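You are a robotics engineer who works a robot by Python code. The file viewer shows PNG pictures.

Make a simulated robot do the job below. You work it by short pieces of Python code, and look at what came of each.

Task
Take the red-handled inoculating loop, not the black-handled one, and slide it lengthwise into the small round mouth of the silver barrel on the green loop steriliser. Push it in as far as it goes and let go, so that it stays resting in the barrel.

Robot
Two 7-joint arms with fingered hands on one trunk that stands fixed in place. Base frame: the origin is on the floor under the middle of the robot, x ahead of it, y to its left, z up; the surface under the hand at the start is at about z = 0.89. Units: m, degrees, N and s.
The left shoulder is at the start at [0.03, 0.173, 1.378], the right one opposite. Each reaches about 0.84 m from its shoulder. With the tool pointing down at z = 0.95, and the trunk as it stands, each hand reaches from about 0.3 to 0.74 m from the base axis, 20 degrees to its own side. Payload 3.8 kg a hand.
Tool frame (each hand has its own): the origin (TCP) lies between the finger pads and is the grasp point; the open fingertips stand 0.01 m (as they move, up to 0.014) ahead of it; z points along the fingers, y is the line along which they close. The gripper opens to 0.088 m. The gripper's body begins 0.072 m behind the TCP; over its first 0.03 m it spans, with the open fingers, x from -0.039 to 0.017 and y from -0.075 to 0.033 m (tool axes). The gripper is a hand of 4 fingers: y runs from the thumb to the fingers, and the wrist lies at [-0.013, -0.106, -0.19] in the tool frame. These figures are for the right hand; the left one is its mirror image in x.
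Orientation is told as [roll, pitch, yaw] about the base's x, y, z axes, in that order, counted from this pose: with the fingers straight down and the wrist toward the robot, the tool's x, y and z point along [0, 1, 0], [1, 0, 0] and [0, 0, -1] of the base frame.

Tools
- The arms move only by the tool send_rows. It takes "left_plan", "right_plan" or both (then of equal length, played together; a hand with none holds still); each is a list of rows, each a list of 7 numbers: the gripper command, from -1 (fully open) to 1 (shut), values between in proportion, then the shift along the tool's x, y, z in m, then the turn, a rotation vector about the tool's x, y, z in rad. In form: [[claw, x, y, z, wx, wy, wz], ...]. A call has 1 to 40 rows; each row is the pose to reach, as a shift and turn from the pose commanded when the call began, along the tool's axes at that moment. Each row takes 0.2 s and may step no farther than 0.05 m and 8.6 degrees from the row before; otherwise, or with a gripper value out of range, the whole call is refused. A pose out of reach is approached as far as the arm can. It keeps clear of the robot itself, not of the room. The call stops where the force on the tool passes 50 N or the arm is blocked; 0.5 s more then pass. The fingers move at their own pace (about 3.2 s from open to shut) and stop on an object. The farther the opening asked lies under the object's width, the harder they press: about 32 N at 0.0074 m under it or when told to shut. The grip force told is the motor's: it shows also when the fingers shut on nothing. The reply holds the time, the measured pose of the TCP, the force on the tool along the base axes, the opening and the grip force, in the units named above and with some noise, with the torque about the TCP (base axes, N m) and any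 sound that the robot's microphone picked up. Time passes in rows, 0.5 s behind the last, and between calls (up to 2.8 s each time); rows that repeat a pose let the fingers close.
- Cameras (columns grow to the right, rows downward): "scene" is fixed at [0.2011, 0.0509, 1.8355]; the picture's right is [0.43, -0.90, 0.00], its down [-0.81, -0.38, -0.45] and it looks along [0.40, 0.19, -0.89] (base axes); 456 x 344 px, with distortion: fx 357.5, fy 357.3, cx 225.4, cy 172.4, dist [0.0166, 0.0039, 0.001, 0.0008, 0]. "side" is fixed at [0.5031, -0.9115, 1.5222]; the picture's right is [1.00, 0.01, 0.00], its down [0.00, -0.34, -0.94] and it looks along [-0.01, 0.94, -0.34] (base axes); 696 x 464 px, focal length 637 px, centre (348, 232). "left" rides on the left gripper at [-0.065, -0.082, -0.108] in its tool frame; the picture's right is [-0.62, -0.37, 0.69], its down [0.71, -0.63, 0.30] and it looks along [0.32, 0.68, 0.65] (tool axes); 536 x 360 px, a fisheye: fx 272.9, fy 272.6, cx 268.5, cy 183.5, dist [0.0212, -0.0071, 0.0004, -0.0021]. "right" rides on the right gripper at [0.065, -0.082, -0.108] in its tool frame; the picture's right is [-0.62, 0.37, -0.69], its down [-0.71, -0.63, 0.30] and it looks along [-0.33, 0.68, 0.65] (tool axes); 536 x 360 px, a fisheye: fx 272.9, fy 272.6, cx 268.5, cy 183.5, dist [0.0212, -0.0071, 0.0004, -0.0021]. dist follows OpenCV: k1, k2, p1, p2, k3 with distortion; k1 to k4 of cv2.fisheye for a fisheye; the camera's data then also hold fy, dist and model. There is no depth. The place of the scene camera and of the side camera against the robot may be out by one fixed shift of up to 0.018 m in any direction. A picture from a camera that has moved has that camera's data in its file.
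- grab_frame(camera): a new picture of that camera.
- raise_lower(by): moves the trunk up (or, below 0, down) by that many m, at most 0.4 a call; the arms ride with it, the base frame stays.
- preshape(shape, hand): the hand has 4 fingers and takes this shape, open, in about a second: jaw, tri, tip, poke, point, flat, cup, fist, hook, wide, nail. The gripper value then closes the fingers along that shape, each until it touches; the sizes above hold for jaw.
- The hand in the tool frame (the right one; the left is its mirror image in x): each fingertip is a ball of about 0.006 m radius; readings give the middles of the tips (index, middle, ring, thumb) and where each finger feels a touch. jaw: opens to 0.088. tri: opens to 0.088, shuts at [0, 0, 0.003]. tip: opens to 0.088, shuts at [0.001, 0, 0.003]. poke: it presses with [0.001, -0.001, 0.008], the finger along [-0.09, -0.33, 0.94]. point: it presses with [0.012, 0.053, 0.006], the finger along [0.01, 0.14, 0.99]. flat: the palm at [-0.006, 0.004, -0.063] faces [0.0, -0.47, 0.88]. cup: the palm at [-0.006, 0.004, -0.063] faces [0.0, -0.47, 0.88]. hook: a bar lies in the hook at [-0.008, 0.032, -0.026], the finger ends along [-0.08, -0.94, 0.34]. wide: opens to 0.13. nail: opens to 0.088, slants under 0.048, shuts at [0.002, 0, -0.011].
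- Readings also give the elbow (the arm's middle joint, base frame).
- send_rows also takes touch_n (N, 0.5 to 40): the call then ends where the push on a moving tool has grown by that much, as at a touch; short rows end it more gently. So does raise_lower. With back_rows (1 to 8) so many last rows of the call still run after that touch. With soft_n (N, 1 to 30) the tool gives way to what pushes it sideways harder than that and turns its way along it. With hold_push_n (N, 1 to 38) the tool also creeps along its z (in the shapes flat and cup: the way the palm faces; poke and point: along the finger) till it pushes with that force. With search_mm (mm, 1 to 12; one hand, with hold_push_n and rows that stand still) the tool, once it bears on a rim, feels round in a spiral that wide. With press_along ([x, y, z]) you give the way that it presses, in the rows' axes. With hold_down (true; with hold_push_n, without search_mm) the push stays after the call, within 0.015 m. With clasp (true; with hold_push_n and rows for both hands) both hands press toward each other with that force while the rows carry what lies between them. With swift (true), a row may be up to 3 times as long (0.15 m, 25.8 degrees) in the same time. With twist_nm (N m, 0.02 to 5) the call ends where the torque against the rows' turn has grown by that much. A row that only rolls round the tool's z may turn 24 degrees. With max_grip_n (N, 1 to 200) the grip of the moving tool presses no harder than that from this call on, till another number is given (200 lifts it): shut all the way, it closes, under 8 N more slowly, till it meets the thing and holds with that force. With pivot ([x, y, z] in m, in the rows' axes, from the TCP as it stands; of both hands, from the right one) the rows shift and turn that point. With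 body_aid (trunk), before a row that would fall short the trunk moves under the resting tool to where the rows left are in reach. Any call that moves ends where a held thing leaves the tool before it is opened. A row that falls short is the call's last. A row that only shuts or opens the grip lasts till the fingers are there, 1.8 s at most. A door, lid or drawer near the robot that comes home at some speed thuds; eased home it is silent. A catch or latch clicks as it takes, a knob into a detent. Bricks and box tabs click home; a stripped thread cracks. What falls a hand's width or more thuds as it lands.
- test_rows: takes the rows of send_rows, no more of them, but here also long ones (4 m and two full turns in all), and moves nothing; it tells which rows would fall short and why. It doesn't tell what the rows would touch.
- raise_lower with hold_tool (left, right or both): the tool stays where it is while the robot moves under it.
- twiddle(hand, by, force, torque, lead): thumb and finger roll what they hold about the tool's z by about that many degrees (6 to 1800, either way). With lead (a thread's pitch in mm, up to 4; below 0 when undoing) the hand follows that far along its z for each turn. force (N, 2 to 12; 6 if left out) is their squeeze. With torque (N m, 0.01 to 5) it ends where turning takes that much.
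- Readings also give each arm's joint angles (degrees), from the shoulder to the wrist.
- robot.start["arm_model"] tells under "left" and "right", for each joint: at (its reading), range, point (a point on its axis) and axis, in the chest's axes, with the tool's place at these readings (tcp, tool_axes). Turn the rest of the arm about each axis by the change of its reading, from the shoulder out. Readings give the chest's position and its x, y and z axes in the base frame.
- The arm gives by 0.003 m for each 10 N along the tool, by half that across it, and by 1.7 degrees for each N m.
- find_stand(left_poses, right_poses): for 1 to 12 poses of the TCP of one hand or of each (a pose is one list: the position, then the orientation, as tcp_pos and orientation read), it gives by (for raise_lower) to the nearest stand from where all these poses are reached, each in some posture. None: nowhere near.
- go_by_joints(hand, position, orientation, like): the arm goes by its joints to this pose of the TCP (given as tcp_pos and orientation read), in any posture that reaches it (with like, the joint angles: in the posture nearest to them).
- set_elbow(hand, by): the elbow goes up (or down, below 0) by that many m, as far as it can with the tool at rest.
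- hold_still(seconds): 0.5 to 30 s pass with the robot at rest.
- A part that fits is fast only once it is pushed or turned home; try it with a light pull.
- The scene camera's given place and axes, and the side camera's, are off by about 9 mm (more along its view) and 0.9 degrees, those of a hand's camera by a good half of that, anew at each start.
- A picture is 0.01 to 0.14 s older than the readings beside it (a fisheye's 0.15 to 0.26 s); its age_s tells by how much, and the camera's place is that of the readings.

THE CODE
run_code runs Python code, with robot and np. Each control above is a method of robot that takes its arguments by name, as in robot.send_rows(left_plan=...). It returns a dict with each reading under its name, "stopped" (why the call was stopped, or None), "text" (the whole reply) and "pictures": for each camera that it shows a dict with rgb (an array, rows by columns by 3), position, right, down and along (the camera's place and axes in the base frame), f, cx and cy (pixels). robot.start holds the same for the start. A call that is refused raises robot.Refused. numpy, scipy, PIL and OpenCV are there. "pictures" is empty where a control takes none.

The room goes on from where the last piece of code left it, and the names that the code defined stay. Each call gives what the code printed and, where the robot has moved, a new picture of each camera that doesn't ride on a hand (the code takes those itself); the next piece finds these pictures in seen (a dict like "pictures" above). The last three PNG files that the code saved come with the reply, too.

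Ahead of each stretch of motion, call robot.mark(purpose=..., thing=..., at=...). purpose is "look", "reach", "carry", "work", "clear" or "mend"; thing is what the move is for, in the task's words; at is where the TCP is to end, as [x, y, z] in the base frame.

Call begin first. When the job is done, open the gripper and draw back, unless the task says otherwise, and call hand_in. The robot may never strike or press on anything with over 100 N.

Request:
begin()

```text
The code runs in /workdir/runs/start0.
clock: 0.0
left_tcp_pos: [0.4146, 0.2999, 1.2514]
left_orientation: [0.0, 0.0, 0.0]
left_ft_force: [0.6, 0.2, -0.1]
left_torque: [0.01, 0.01, -0.01]
left_width: 0.0878
left_grip_force: 0.1
left_shape: jaw
left_fingertips: [[-0.0052, 0.0491, 0.002], [0.0082, 0.0504, 0.0029], [0.0228, 0.05, 0.0006], [0.0009, -0.0504, 0.0012]]
left_joint angles: [9.7, 8.4, -12.6, 132.3, 5.0, -1.8, -33.3]
left_elbow: [0.1086, 0.2987, 1.6652]
right_tcp_pos: [0.5929, -0.048, 1.2589]
right_orientation: [0.0, 0.0, 0.0]
right_ft_force: [0.5, -0.3, 0.3]
right_torque: [-0.01, 0.02, -0.01]
right_width: 0.0876
right_grip_force: 0.1
right_shape: jaw
right_fingertips: [[0.0049, 0.0495, 0.0014], [-0.0087, 0.05, 0.0039], [-0.0228, 0.0502, 0.0003], [-0.0004, -0.0493, 0.0009]]
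right_joint angles: [-37.9, 46.2, -31.7, 93.9, -23.6, 14.8, 35.5]
right_elbow: [0.2395, -0.1091, 1.6157]
trunk travel left (down, up): [-0.385, 0.205]
chest position: [0.0, -0.0001, 1.3769]
chest axes: [[1.0, -0.0004, -0.0003], [0.0004, 1.0, -0.0001], [0.0003, 0.0001, 1.0]]
at 0 s; pictures: scene, side
```

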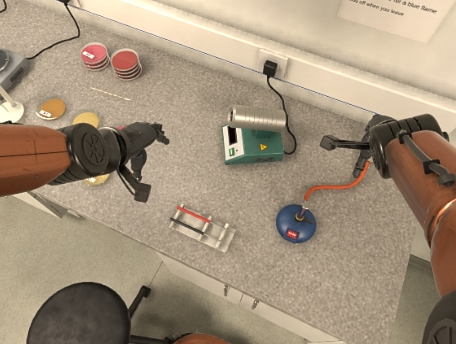

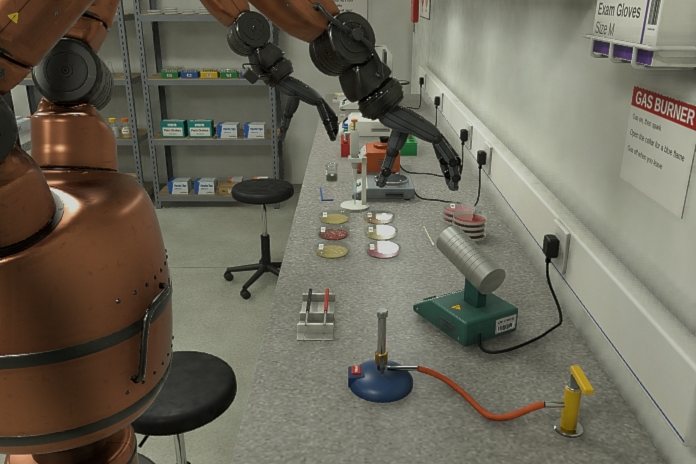

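```python
from PIL import Image
import cv2
print(robot.start.keys())
P=robot.start['pictures']
for k,v in P.items():
    print(k,{a:b for a,b in v.items() if a!='rgb'})
def crop(pic,box,s,name):
    im=Image.fromarray(pic['rgb'] if isinstance(pic,dict) else pic).crop(box)
    im=im.resize((int(im.width*s),int(im.height*s)),Image.BICUBIC); im.save(name)
crop(P['scene'],(150,80,330,270),5,'a.png')
crop(P['side'],(280,200,560,380),4,'b.png')
print(robot.start['arm_model'])
```

```text
dict_keys(['stopped', 'text', 'clock', 'left_tcp_pos', 'left_orientation', 'left_ft_force', 'left_torque', 'left_width', 'left_grip_force', 'left_shape', 'left_fingertips', 'left_joint angles', 'left_elbow', 'right_tcp_pos', 'right_orientation', 'right_ft_force', 'right_torque', 'right_width', 'right_grip_force', 'right_shape', 'right_fingertips', 'right_joint angles', 'right_elbow', 'trunk travel left (down, up)', 'chest position', 'chest axes', 'pictures', 'arm_model'])
scene {'position': array([0.2011, 0.0509, 1.8355]), 'right': array([ 0.4297, -0.903 ,  0.    ]), 'down': array([-0.8075, -0.3842, -0.4475]), 'along': array([ 0.4041,  0.1923, -0.8943]), 'f': 357.5, 'cx': 225.4, 'cy': 172.4, 'fy': 357.3, 'dist': array([0.0166, 0.0039, 0.001 , 0.0008, 0.    ]), 'model': 'radial', 'age_s': 0.082}
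right {'position': array([0.5088, 0.018 , 1.3706]), 'right': array([ 0.368 , -0.6188,  0.694 ]), 'down': array([-0.6301, -0.7149, -0.3034]), 'along': array([ 0.6838, -0.3256, -0.653 ]), 'f': 272.9, 'cx': 268.5, 'cy': 183.5, 'fy': 272.6, 'dist': array([ 0.0212, -0.0071,  0.0004, -0.0021]), 'model': 'fisheye', 'age_s': 0.177}
left {'position': array([0.3304, 0.2348, 1.3594]), 'right': array([-0.3689, -0.6198, -0.6926]), 'down': array([-0.6294,  0.7149, -0.3045]), 'along': array([ 0.6839,  0.3236, -0.6539]), 'f': 272.9, 'cx': 268.5, 'cy': 183.5, 'fy': 272.6, 'dist': array([ 0.0212, -0.0071,  0.0004, -0.0021]), 'model': 'fisheye', 'age_s': 0.232}
side {'position': array([ 0.5031, -0.9115,  1.5222]), 'right': array([1.    , 0.0098, 0.    ]), 'down': array([ 0.0034, -0.3438, -0.939 ]), 'along': array([-0.0092,  0.939 , -0.3438]), 'f': 637.4, 'cx': 348.0, 'cy': 232.0, 'age_s': 0.081}
{'left': {'at': [9.69, 8.38, -12.58, 132.29, 5.02, -1.82, -33.33], 'range': [[-129.0, 129.0], [-84.0, 118.0], [-147.0, 147.0], [2.0, 147.0], [-164.0, 164.0], [-115.0, 115.0], [-172.0, 172.0]], 'point': [[0.0297, 0.1191, -0.1483], [0.0296, 0.1733, 0.0003], [0.0435, 0.2083, 0.0894], [0.1083, 0.3009, 0.2879], [0.1893, 0.3161, 0.2283], [0.3068, 0.3125, 0.0636], [0.3489, 0.3125, 0.0077]], 'axis': [[-0.0002, 0.3428, 0.9394], [-0.1682, 0.926, -0.338], [-0.1434, -0.3622, -0.921], [-0.3766, 0.8806, -0.2877], [-0.5806, 0.0176, 0.814], [-0.4384, 0.8357, -0.3308], [-0.6021, 0.0002, 0.7984]], 'slides': [False, False, False, False, False, False, False], 'tcp': [0.4127, 0.2999, -0.1262], 'tool_axes': [[0.0004, 1.0, 0.0001], [1.0, -0.0004, 0.0004], [0.0004, 0.0001, -1.0]]}, 'right': {'at': [-37.87, 46.18, -31.74, 93.85, -23.57, 14.75, 35.5], 'range': [[-129.0, 129.0], [-84.0, 118.0], [-147.0, 147.0], [2.0, 147.0],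 [-164.0, 164.0], [-115.0, 115.0], [-172.0, 172.0]], 'point': [[0.0297, -0.1193, -0.1483], [0.0296, -0.1736, 0.0003], [0.0847, -0.1563, 0.0779], [0.2412, -0.1103, 0.2378], [0.3344, -0.0896, 0.2032], [0.4858, -0.0597, 0.0722], [0.5279, -0.0598, 0.0163]], 'axis': [[0.0002, 0.343, -0.9394], [-0.6139, 0.7416, 0.2706], [0.5694, 0.1786, 0.8024], [-0.2345, 0.9709, -0.0497], [0.7479, 0.1475, -0.6473], [-0.4633, 0.8143, -0.3498], [0.6022, -0.0003, -0.7984]], 'slides': [False, False, False, False, False, False, False], 'tcp': [0.5918, -0.0472, -0.1176], 'tool_axes': [[0.0005, 1.0, -0.0001], [1.0, -0.0005, 0.0004], [0.0004, -0.0001, -1.0]]}}
at 0 s; pictures: a.png, b.png
```

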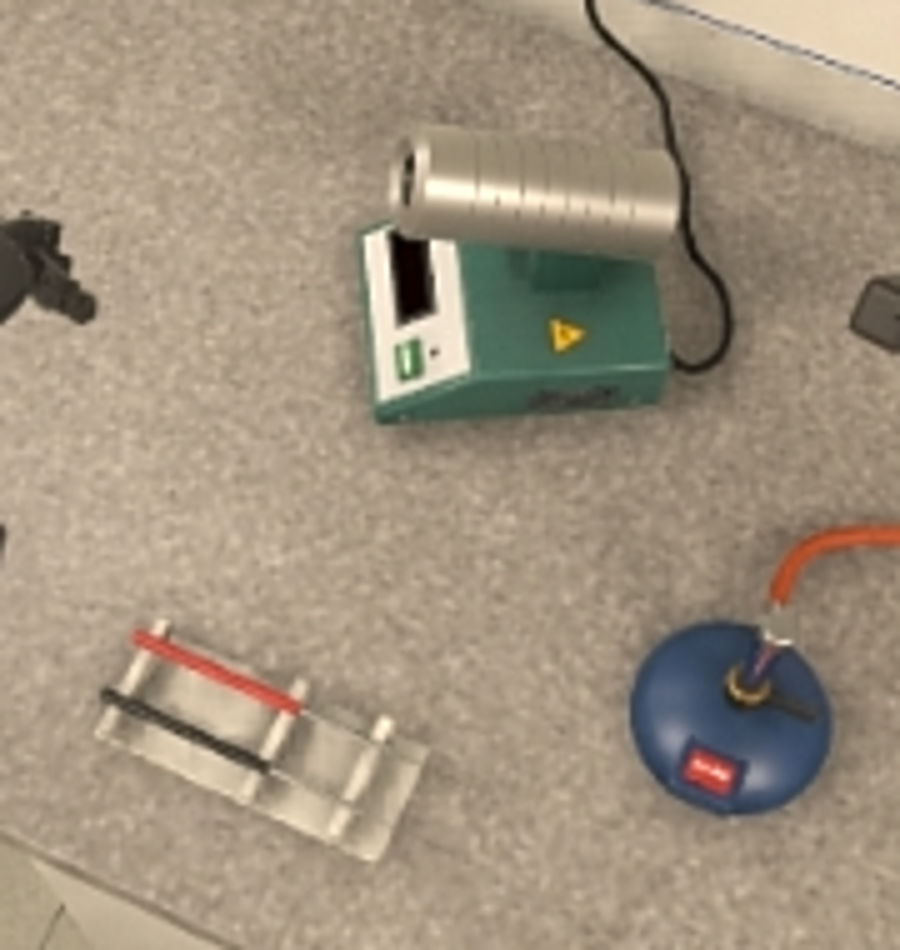

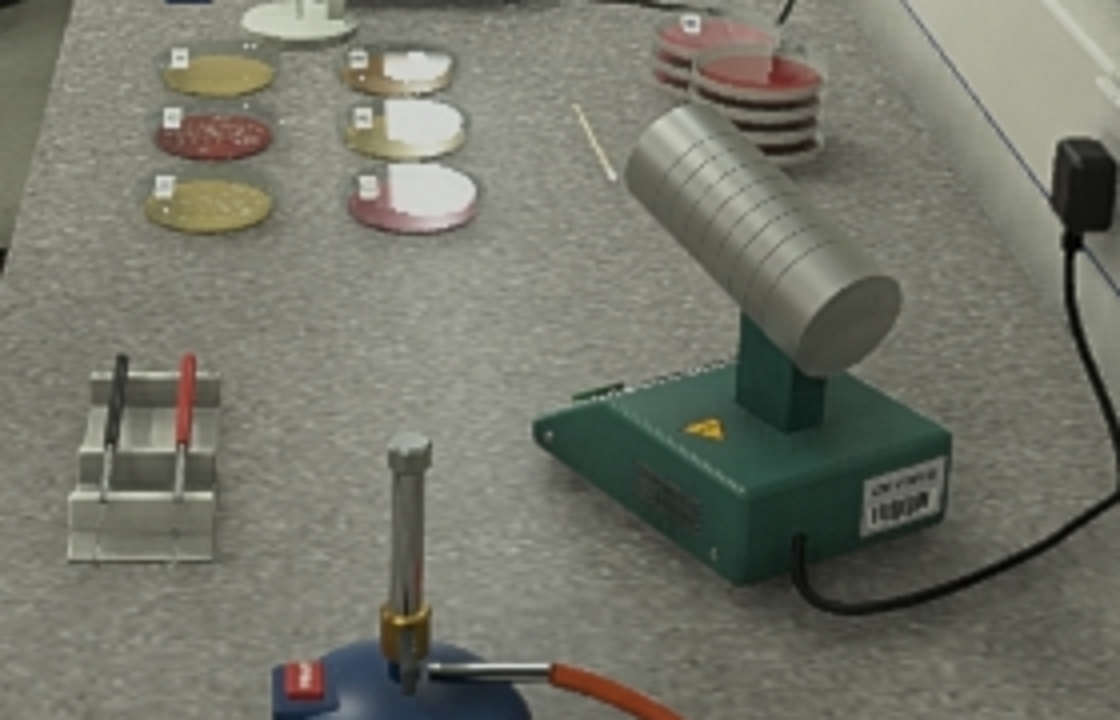

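```python
crop(P['left'],(0,0,536,360),2,'a.png')
crop(P['right'],(0,0,536,360),2,'b.png')
crop(P['scene'],(0,0,456,344),2.5,'c.png')
```

```text
at 0 s; pictures: a.png, b.png, c.png
```

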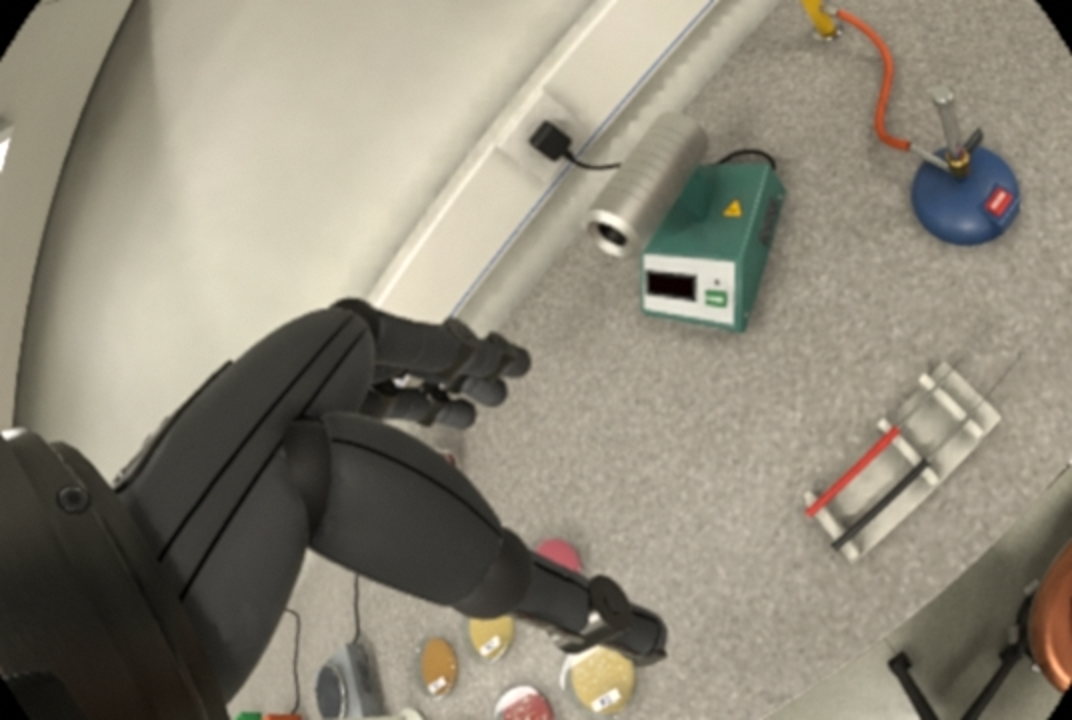

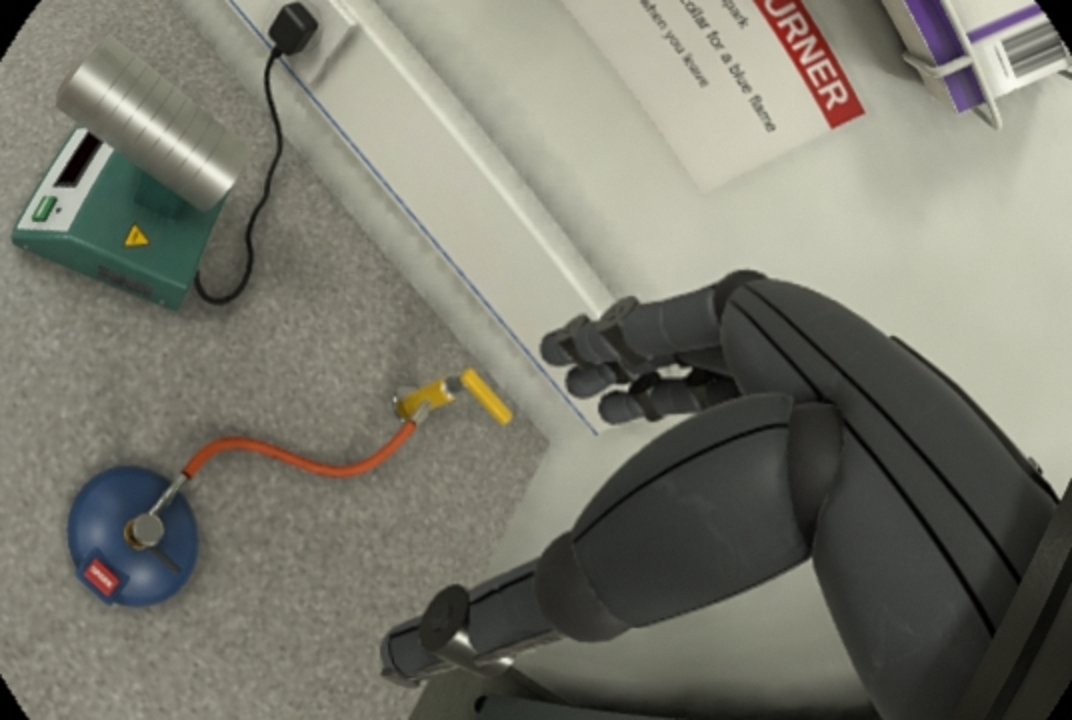

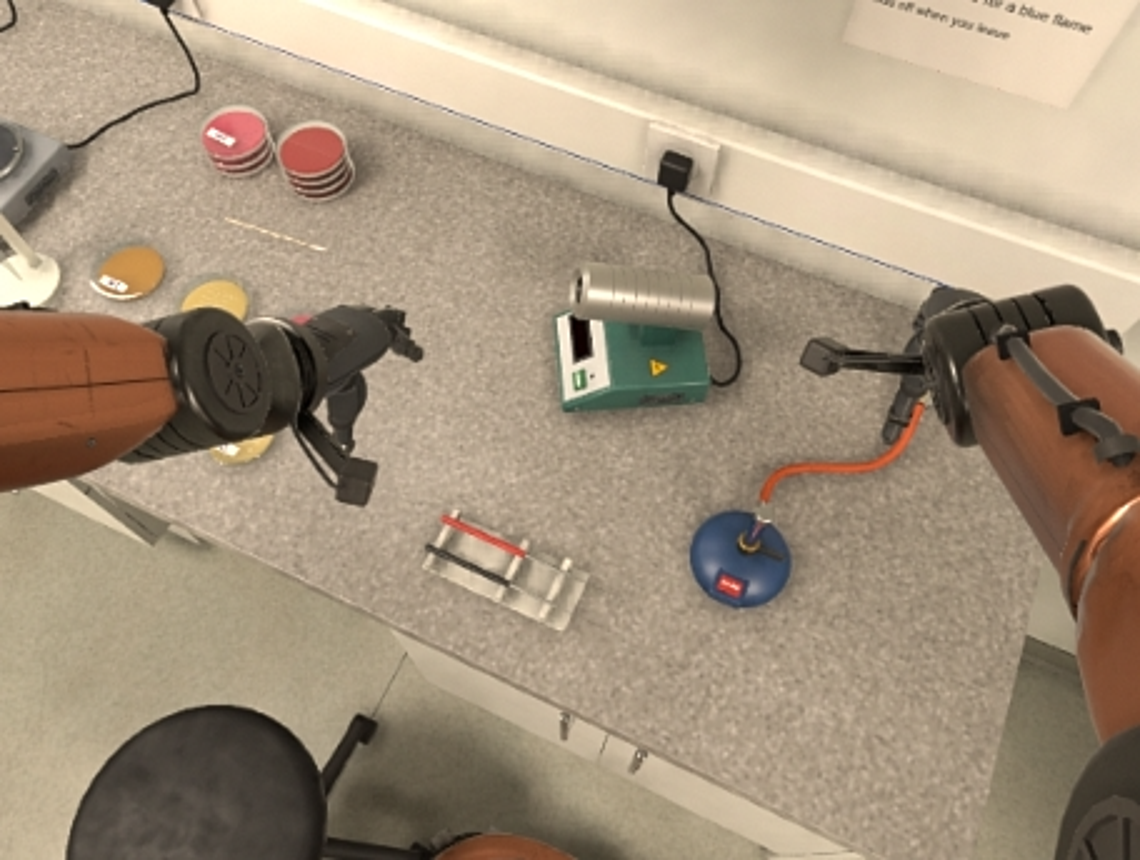

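```python
def grab(cam,n=6):
    ims=[]
    for i in range(n):
        r=robot.grab_frame(camera=cam); p=r['pictures'][cam]; ims.append(p['rgb'].astype(float))
    p=dict(p); p['rgb']=np.clip(np.mean(ims,0)+.5,0,255).astype(np.uint8); p['reading']={k:v for k,v in r.items() if k not in('pictures',)}
    return p
A={c:grab(c,8) for c in ['scene','side','left','right']}
print(A['left']['reading'])
def Rc(p): return np.array([p['right'],p['down'],p['along']])
def proj(p,X):
    X=np.atleast_2d(X); Y=(X-p['position'])@Rc(p).T
    fx=p['f'];fy=p.get('fy',fx); m=p.get('model')
    x=Y[:,0]/Y[:,2];y=Y[:,1]/Y[:,2]
    if m=='fisheye':
        rr=np.hypot(Y[:,0],Y[:,1]); th=np.arctan2(rr,Y[:,2]);k=p['dist']
        td=th*(1+k[0]*th**2+k[1]*th**4+k[2]*th**6+k[3]*th**8)
        x=Y[:,0]/rr*td;y=Y[:,1]/rr*td
    elif m=='radial':
        k1,k2,p1,p2,k3=p['dist'];r2=x*x+y*y;d=1+k1*r2+k2*r2**2+k3*r2**3
        x,y=x*d+2*p1*x*y+p2*(r2+2*x*x),y*d+p1*(r2+2*y*y)+2*p2*x*y
    return np.c_[fx*x+p['cx'],fy*y+p['cy']]
def ray(p,uv):
    fx=p['f'];fy=p.get('fy',fx); m=p.get('model')
    x=(uv[0]-p['cx'])/fx;y=(uv[1]-p['cy'])/fy
    if m=='fisheye':
        td=np.hypot(x,y);th=td;k=p['dist']
        for i in range(30): th=td/(1+k[0]*th**2+k[1]*th**4+k[2]*th**6+k[3]*th**8)
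        v=np.array([x/td*np.sin(th),y/td*np.sin(th),np.cos(th)])
    elif m=='radial':
        u=cv2.undistortPoints(np.array([[[x,y]]]),np.eye(3),np.array(p['dist']))[0,0];v=np.r_[u,1]
    else: v=np.array([x,y,1])
    v=Rc(p).T@v; return v/np.linalg.norm(v)
def tri(obs):
    M=np.zeros((3,3));b=np.zeros(3)
    for p,uv in obs:
        d=ray(p,uv);Q=np.eye(3)-np.outer(d,d);M+=Q;b+=Q@p['position']
    X=np.linalg.solve(M,b)
    return X,[np.round(proj(p,X)[0]-uv,1) for p,uv in obs]
def onz(p,uv,z):
    d=ray(p,uv);return p['position']+d*(z-p['position'][2])/d[2]
def gcrop(p,box,s,name,step=10,pts=None,gain=None):
    im=Image.fromarray(p['rgb']).crop(box)
    a=np.array(im.resize((int(im.width*s),int(im.height*s)),Image.BICUBIC))
    if gain: a=np.clip((a.astype(float)-gain[0])*gain[1],0,255).astype(np.uint8)
    for u in range((box[0]//step+1)*step,box[2],step):
        x=int((u-box[0]+.5)*s);cv2.line(a,(x,0),(x,8),(255,255,0),1);cv2.putText(a,str(u),(x-12,20),0,.4,(255,255,0),1)
    for v in range((box[1]//step+1)*step,box[3],step):
        y=int((v-box[1]+.5)*s);cv2.line(a,(0,y),(8,y),(255,255,0),1);cv2.putText(a,str(v),(10,y+4),0,.4,(255,255,0),1)
    if pts is not None:
        for u,v in pts: cv2.circle(a,(int((u-box[0]+.5)*s),int((v-box[1]+.5)*s)),1,(0,255,255),-1)
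    Image.fromarray(a).save(name)
gcrop(A['scene'],(160,190,270,270),10,'a.png')
gcrop(A['side'],(280,275,360,355),12,'b.png')
gcrop(A['left'],(390,150,530,290),7,'c.png')
```

```text
{'stopped': None, 'text': 'taken', 'taken': ''}
at 0 s; pictures: a.png, b.png, c.png
```

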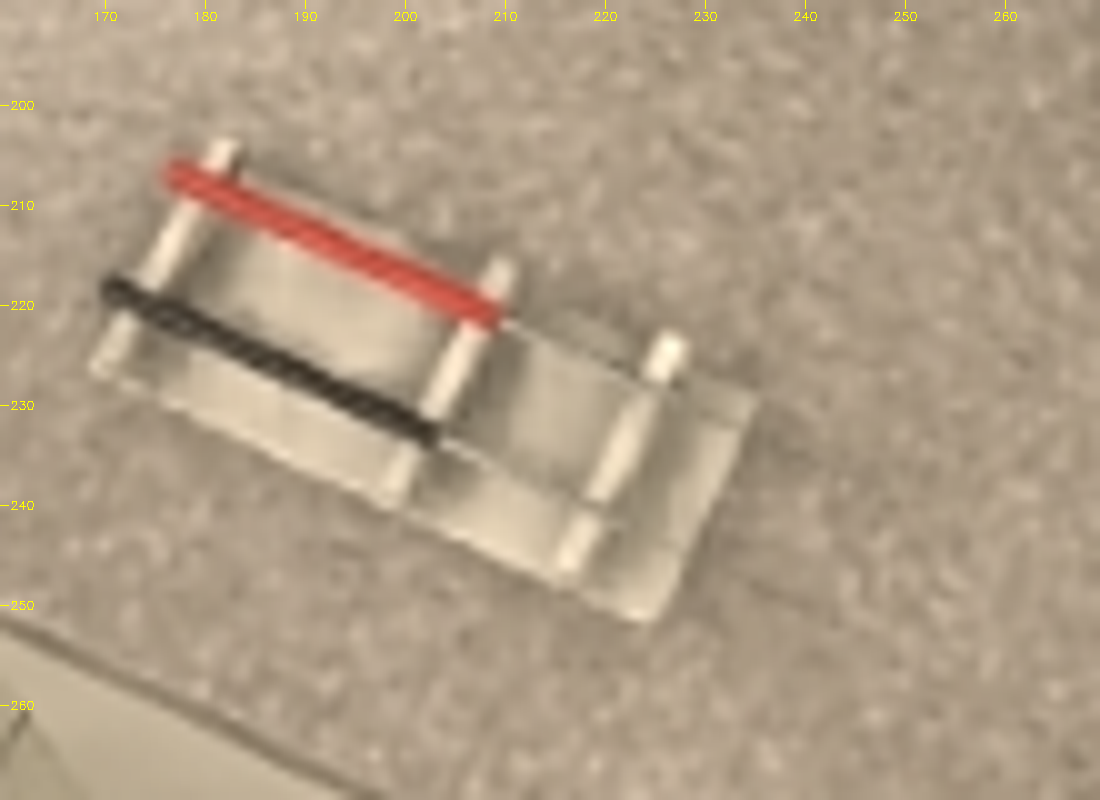

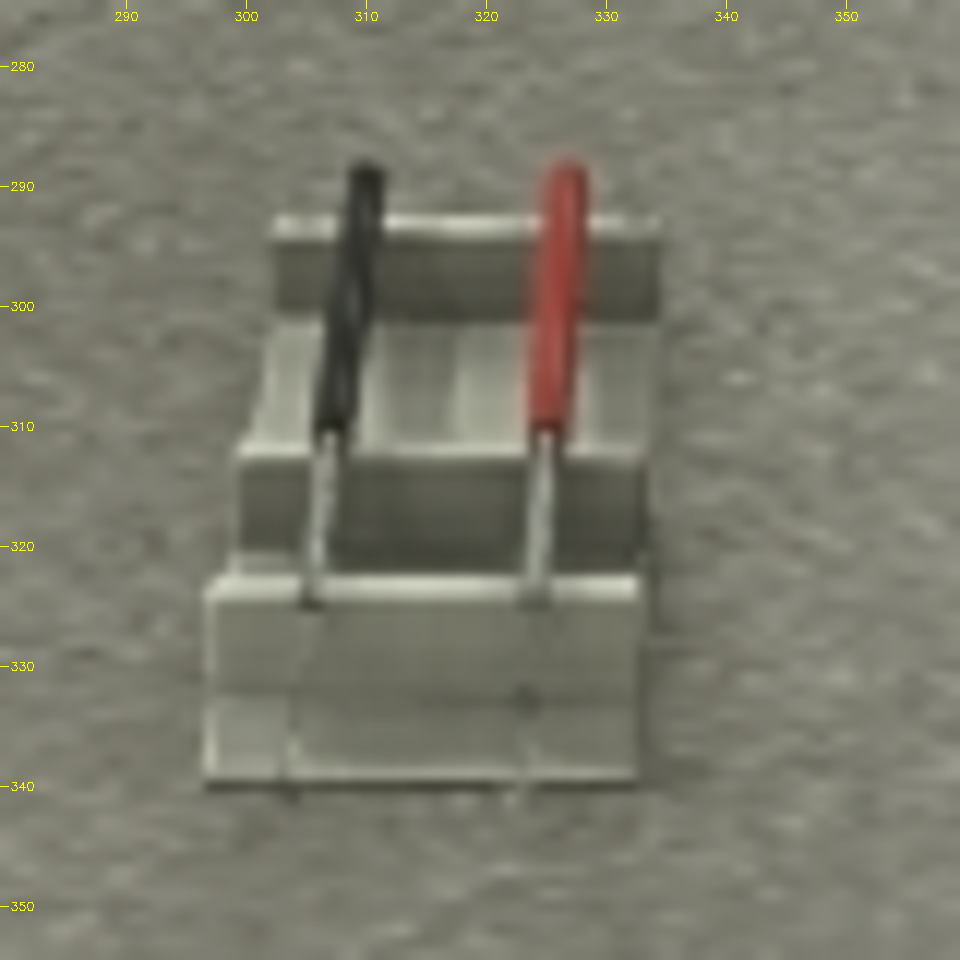

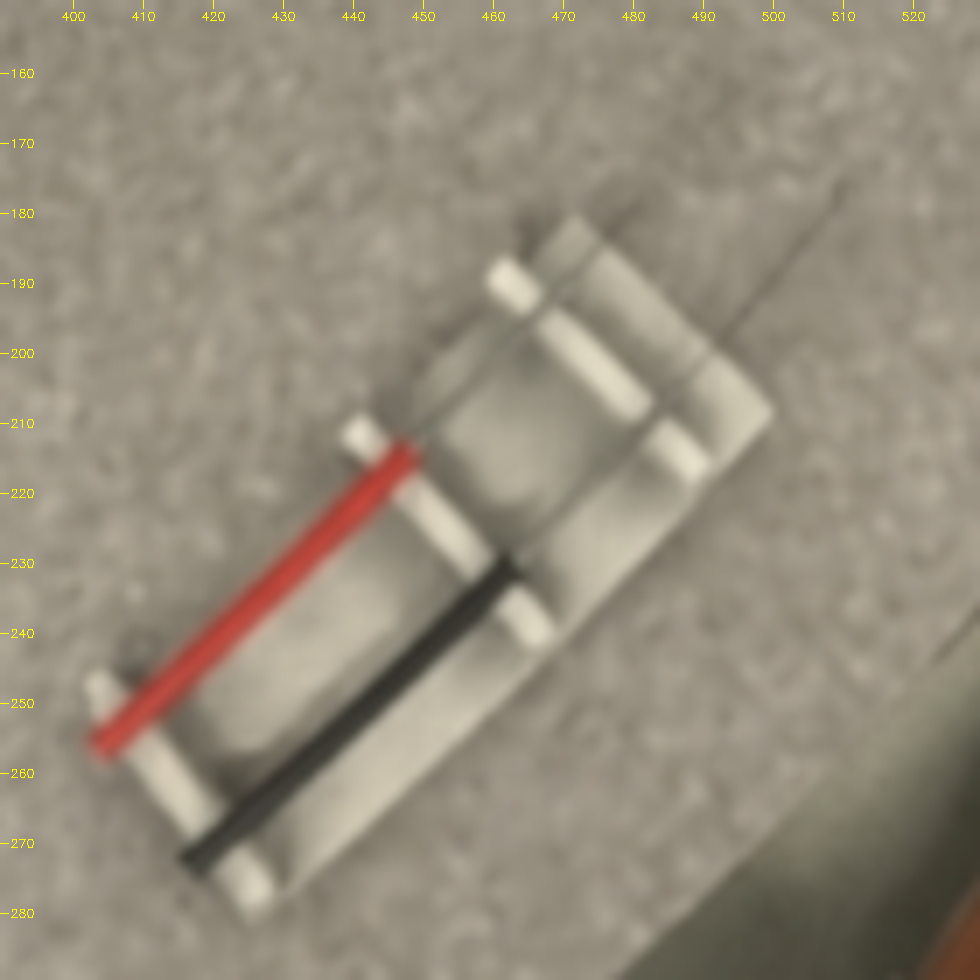

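```python
gcrop(A['scene'],(210,90,310,175),10,'a.png')
gcrop(A['side'],(400,215,530,355),7,'b.png')
gcrop(A['left'],(280,45,410,175),8,'c.png')
```

```text
at 0 s; pictures: a.png, b.png, c.png
```

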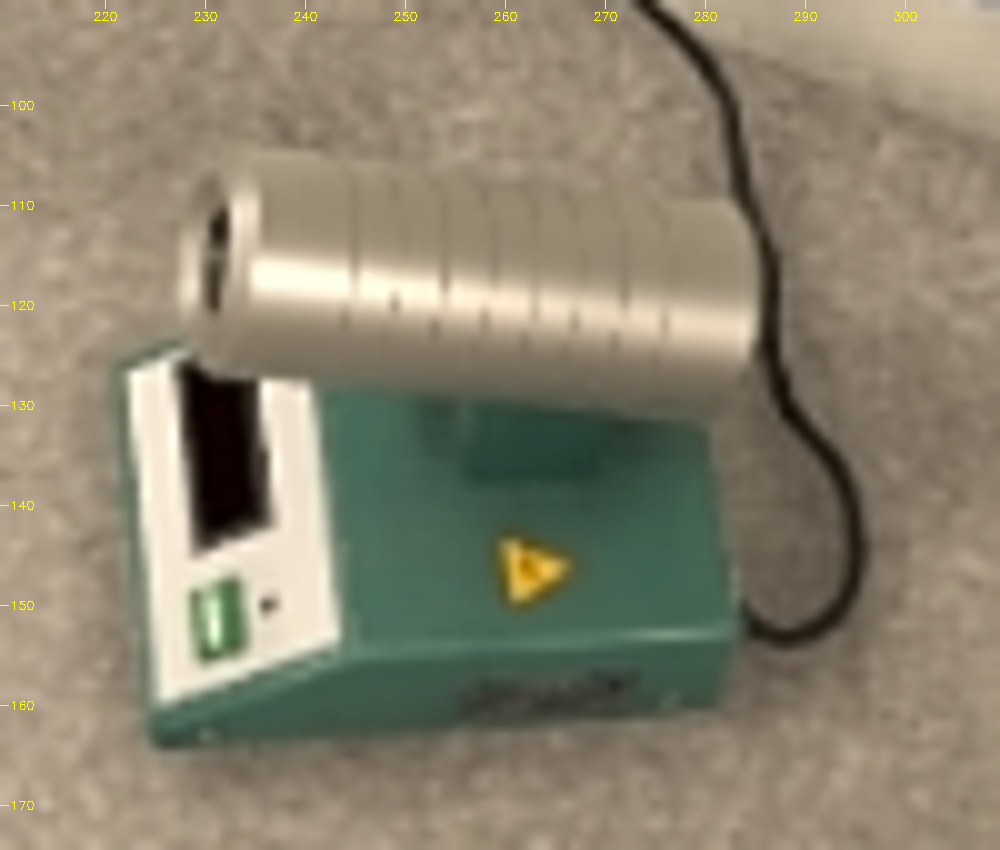

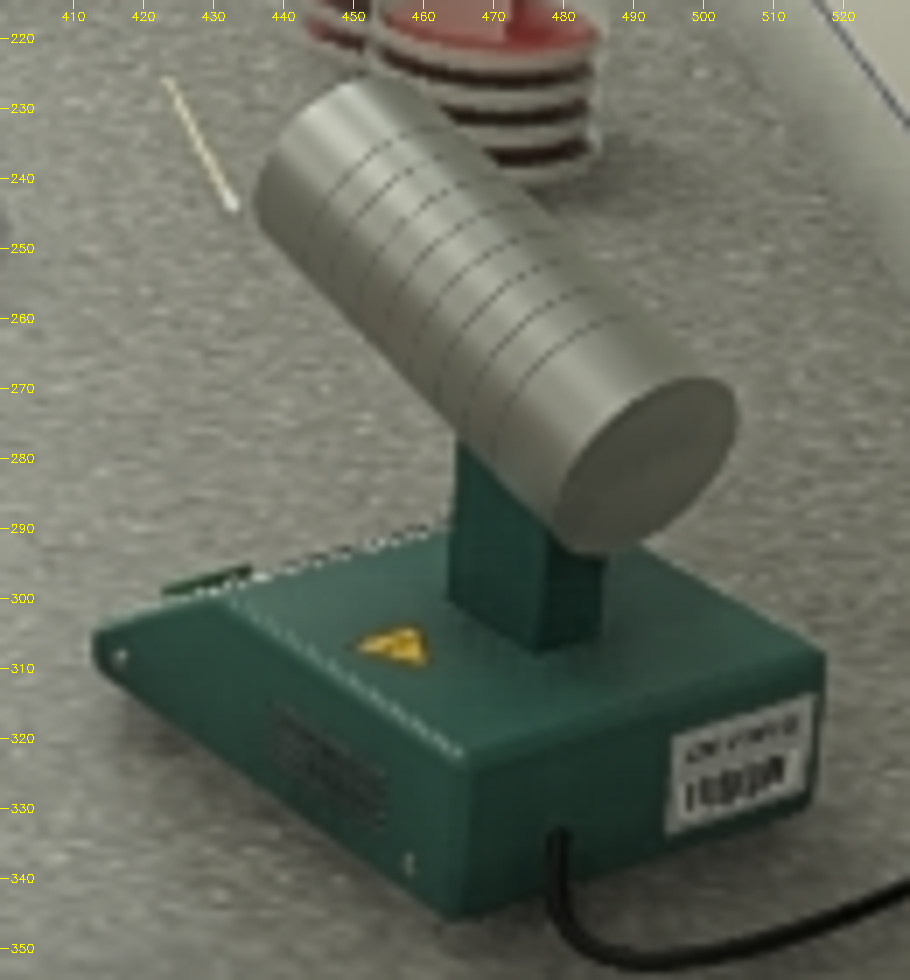

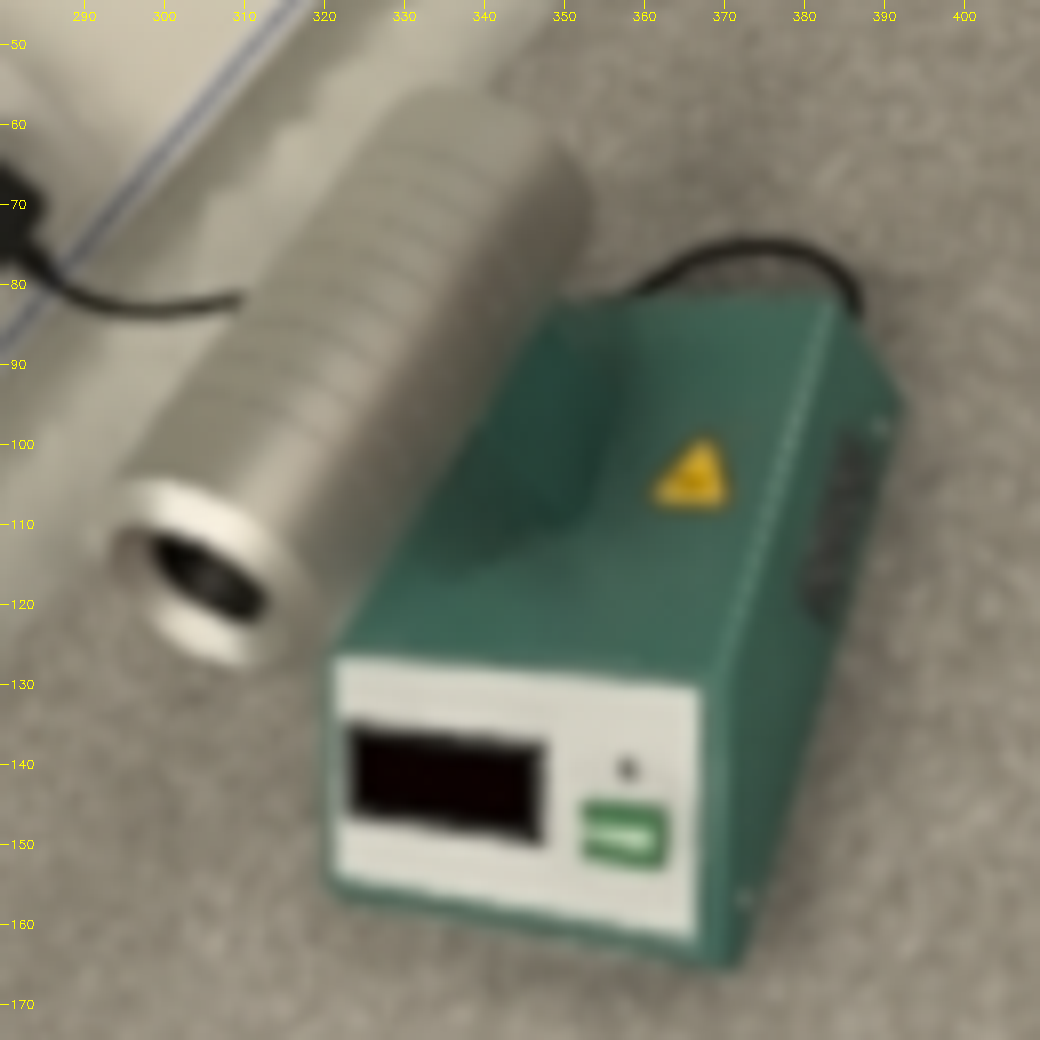

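```python
gcrop(A['right'],(0,0,170,165),6,'a.png')
gcrop(A['right'],(20,170,270,310),4,'b.png')
gcrop(A['left'],(390,0,530,130),7,'c.png')
```

```text
at 0 s; pictures: a.png, b.png, c.png
```

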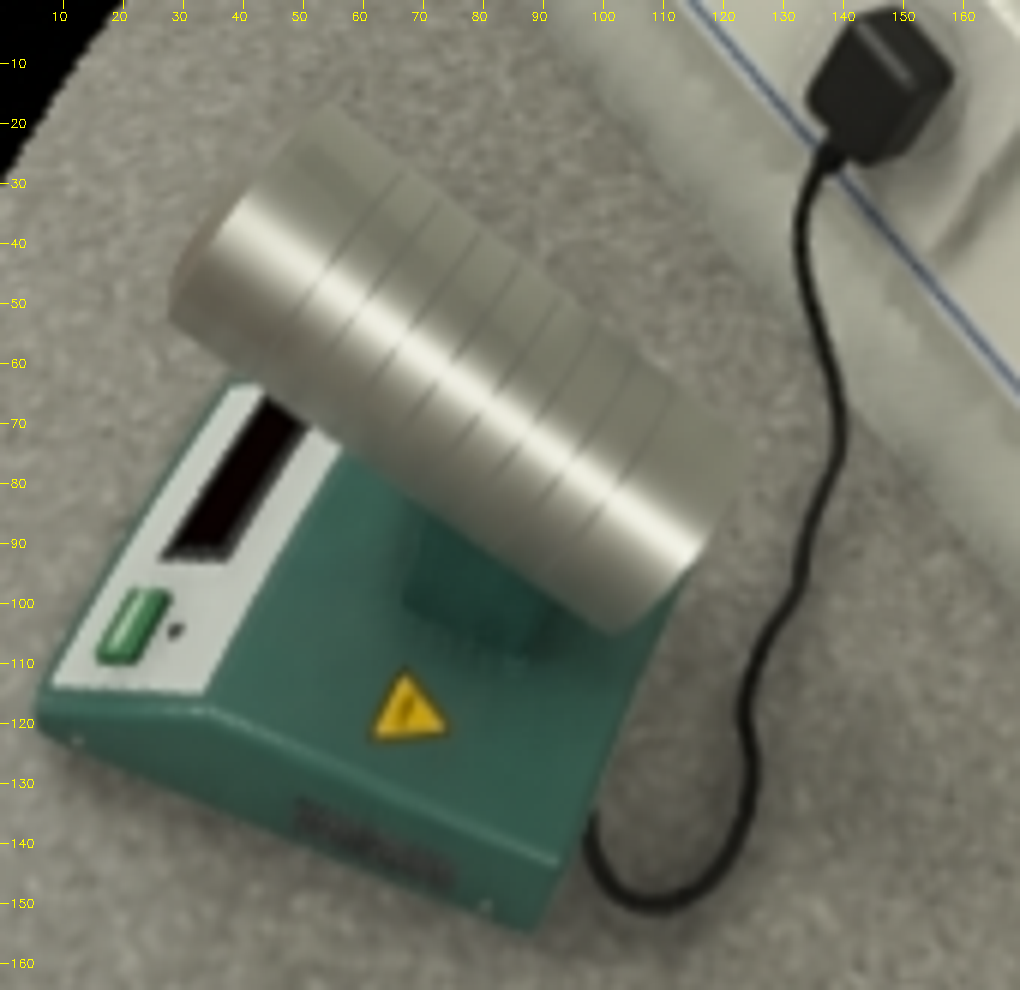

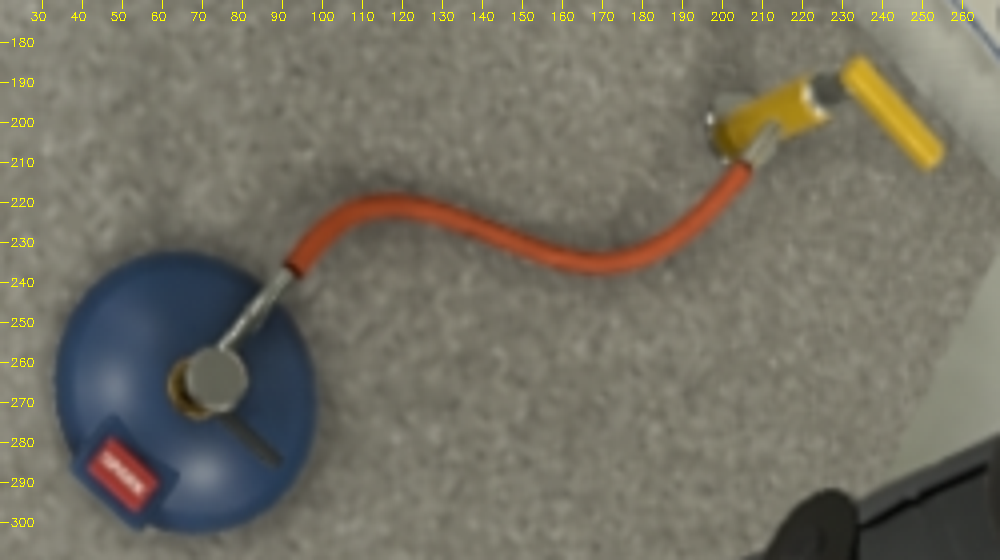

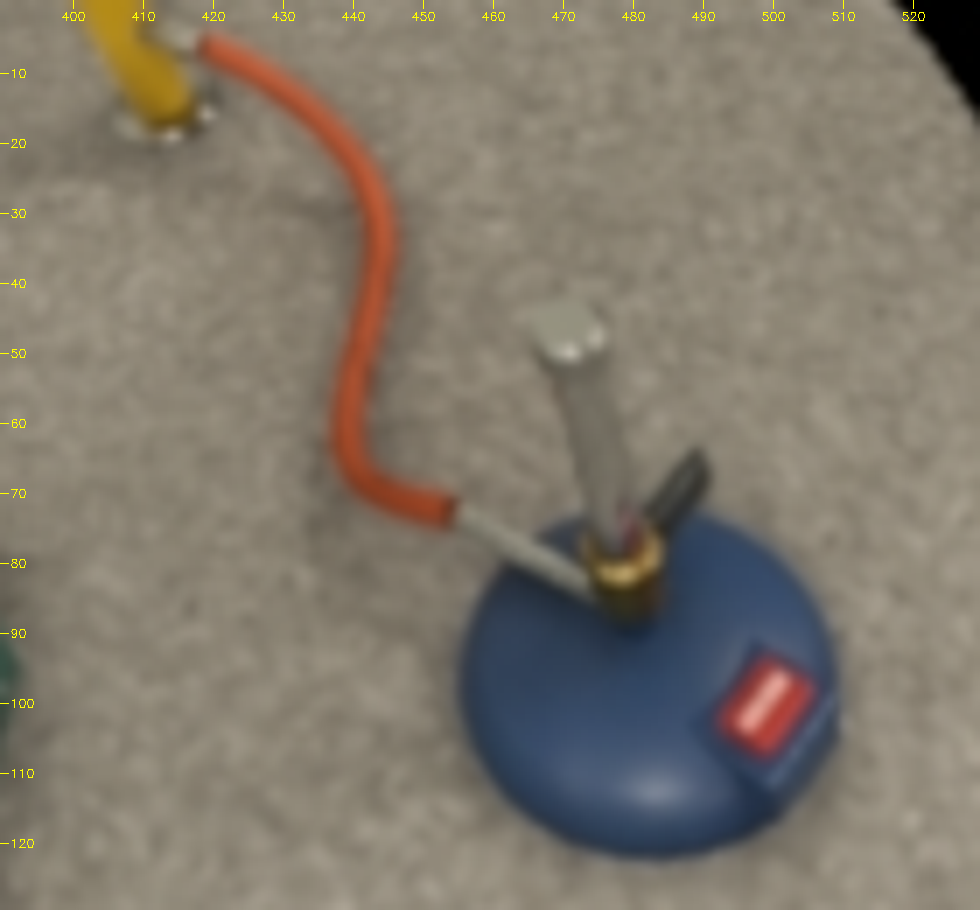

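```python
gcrop(A['scene'],(265,130,385,250),8,'a.png')
gcrop(A['side'],(335,300,605,445),4,'b.png')
S=robot.start
R0=np.array([[0,1,0],[1,0,0],[0,0,-1.]]).T
tips=np.r_[np.array(S['left_fingertips'])@R0.T+S['left_tcp_pos'],np.array(S['right_fingertips'])@R0.T+S['right_tcp_pos']]
gcrop(A['side'],(260,80,480,205),5,'c.png',pts=proj(A['side'],tips))
```

```text
at 0 s; pictures: a.png, b.png, c.png
```

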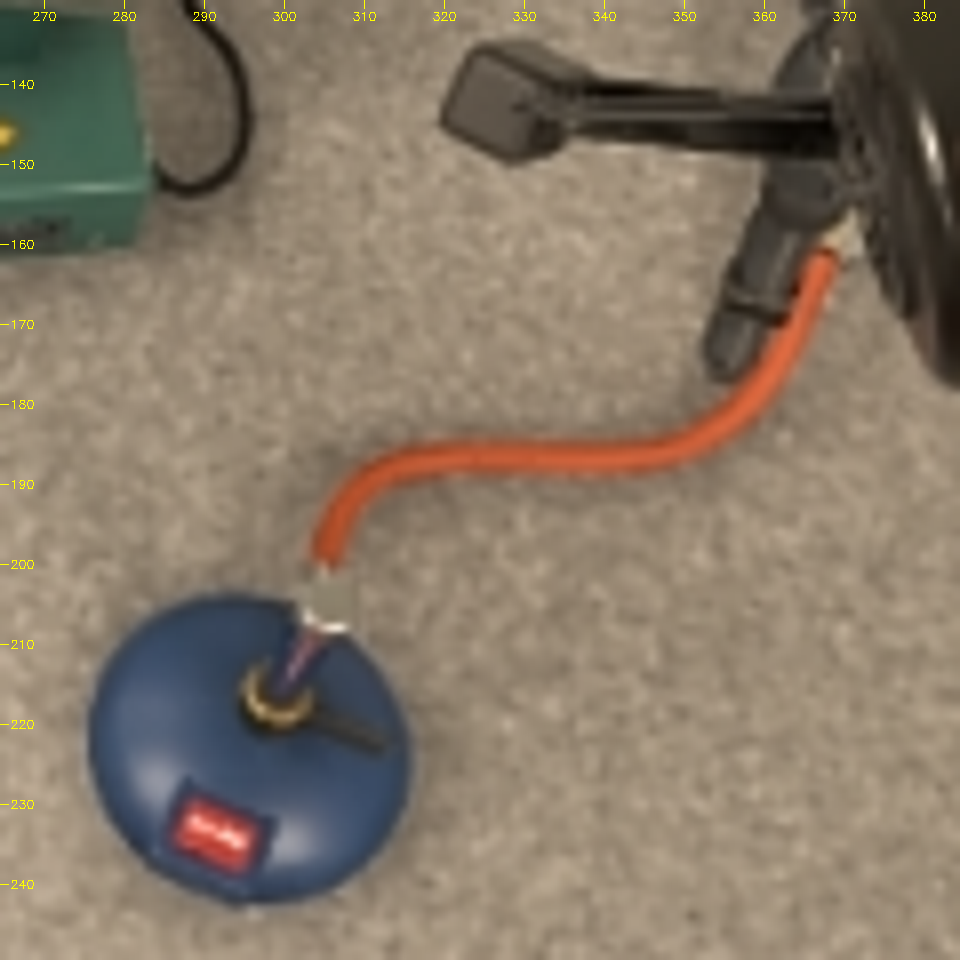

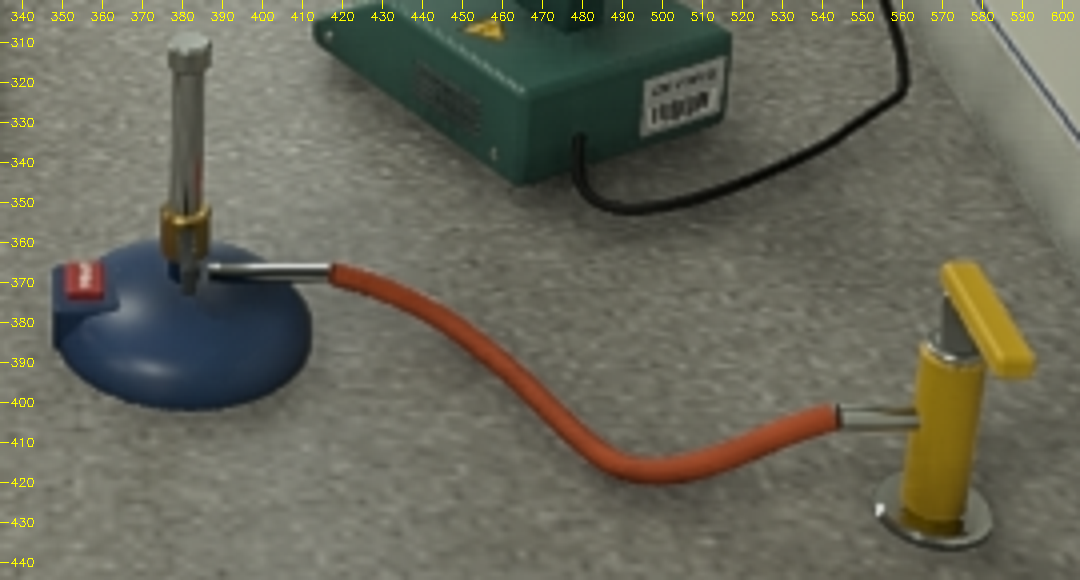

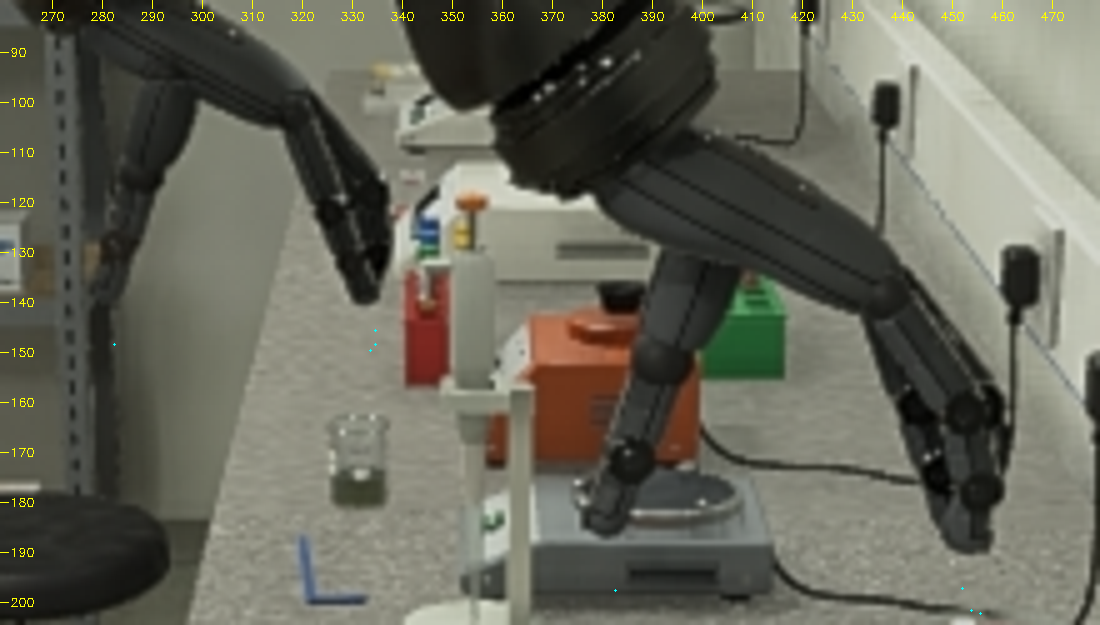

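```python
gcrop(A['scene'],(115,110,185,205),10,'a.png',pts=proj(A['scene'],tips),gain=(0,1.5))
gcrop(A['left'],(190,150,350,345),5,'b.png',pts=proj(A['left'],tips),gain=(0,1.6))
gcrop(A['right'],(180,140,340,350),5,'c.png',pts=proj(A['right'],tips),gain=(0,1.6))
for c in A: print(c,np.round(proj(A[c],tips),1).tolist(), A[c]['position'],Rc(A[c]))
```

```text
scene [[168.7, 149.5], [163.0, 146.6], [156.1, 143.3], [138.1, 191.6], [370.9, 139.9], [377.6, 143.0], [385.8, 144.7], [359.0, 183.7]] [0.2011 0.0509 1.8355] [[ 0.4297 -0.903   0.    ]
 [-0.8075 -0.3842 -0.4475]
 [ 0.4041  0.1923 -0.8943]]
side [[333.7, 149.6], [334.6, 148.5], [334.6, 145.7], [282.3, 148.3], [452.1, 197.1], [453.7, 201.7], [455.5, 202.2], [382.6, 197.7]] [ 0.5031 -0.9115  1.5222] [[ 1.      0.0098  0.    ]
 [ 0.0034 -0.3438 -0.939 ]
 [-0.0092  0.939  -0.3438]]
left [[253.4, 172.2], [242.1, 185.6], [227.8, 199.7], [316.7, 311.5], [370.2, -106.0], [376.4, -108.6], [380.1, -114.5], [431.4, -114.3]] [0.3304 0.2348 1.3594] [[-0.3689 -0.6198 -0.6926]
 [-0.6294  0.7149 -0.3045]
 [ 0.6839  0.3236 -0.6539]]
right [[-91.5, 8.1], [-88.0, 2.2], [-82.7, -3.7], [-52.4, 106.9], [281.0, 174.4], [290.3, 189.2], [305.7, 201.4], [217.3, 309.5]] [0.5088 0.018  1.3706] [[ 0.368  -0.6188  0.694 ]
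 [-0.6301 -0.7149 -0.3034]
 [ 0.6838 -0.3256 -0.653 ]]
at 0 s; pictures: a.png, b.png, c.png
```

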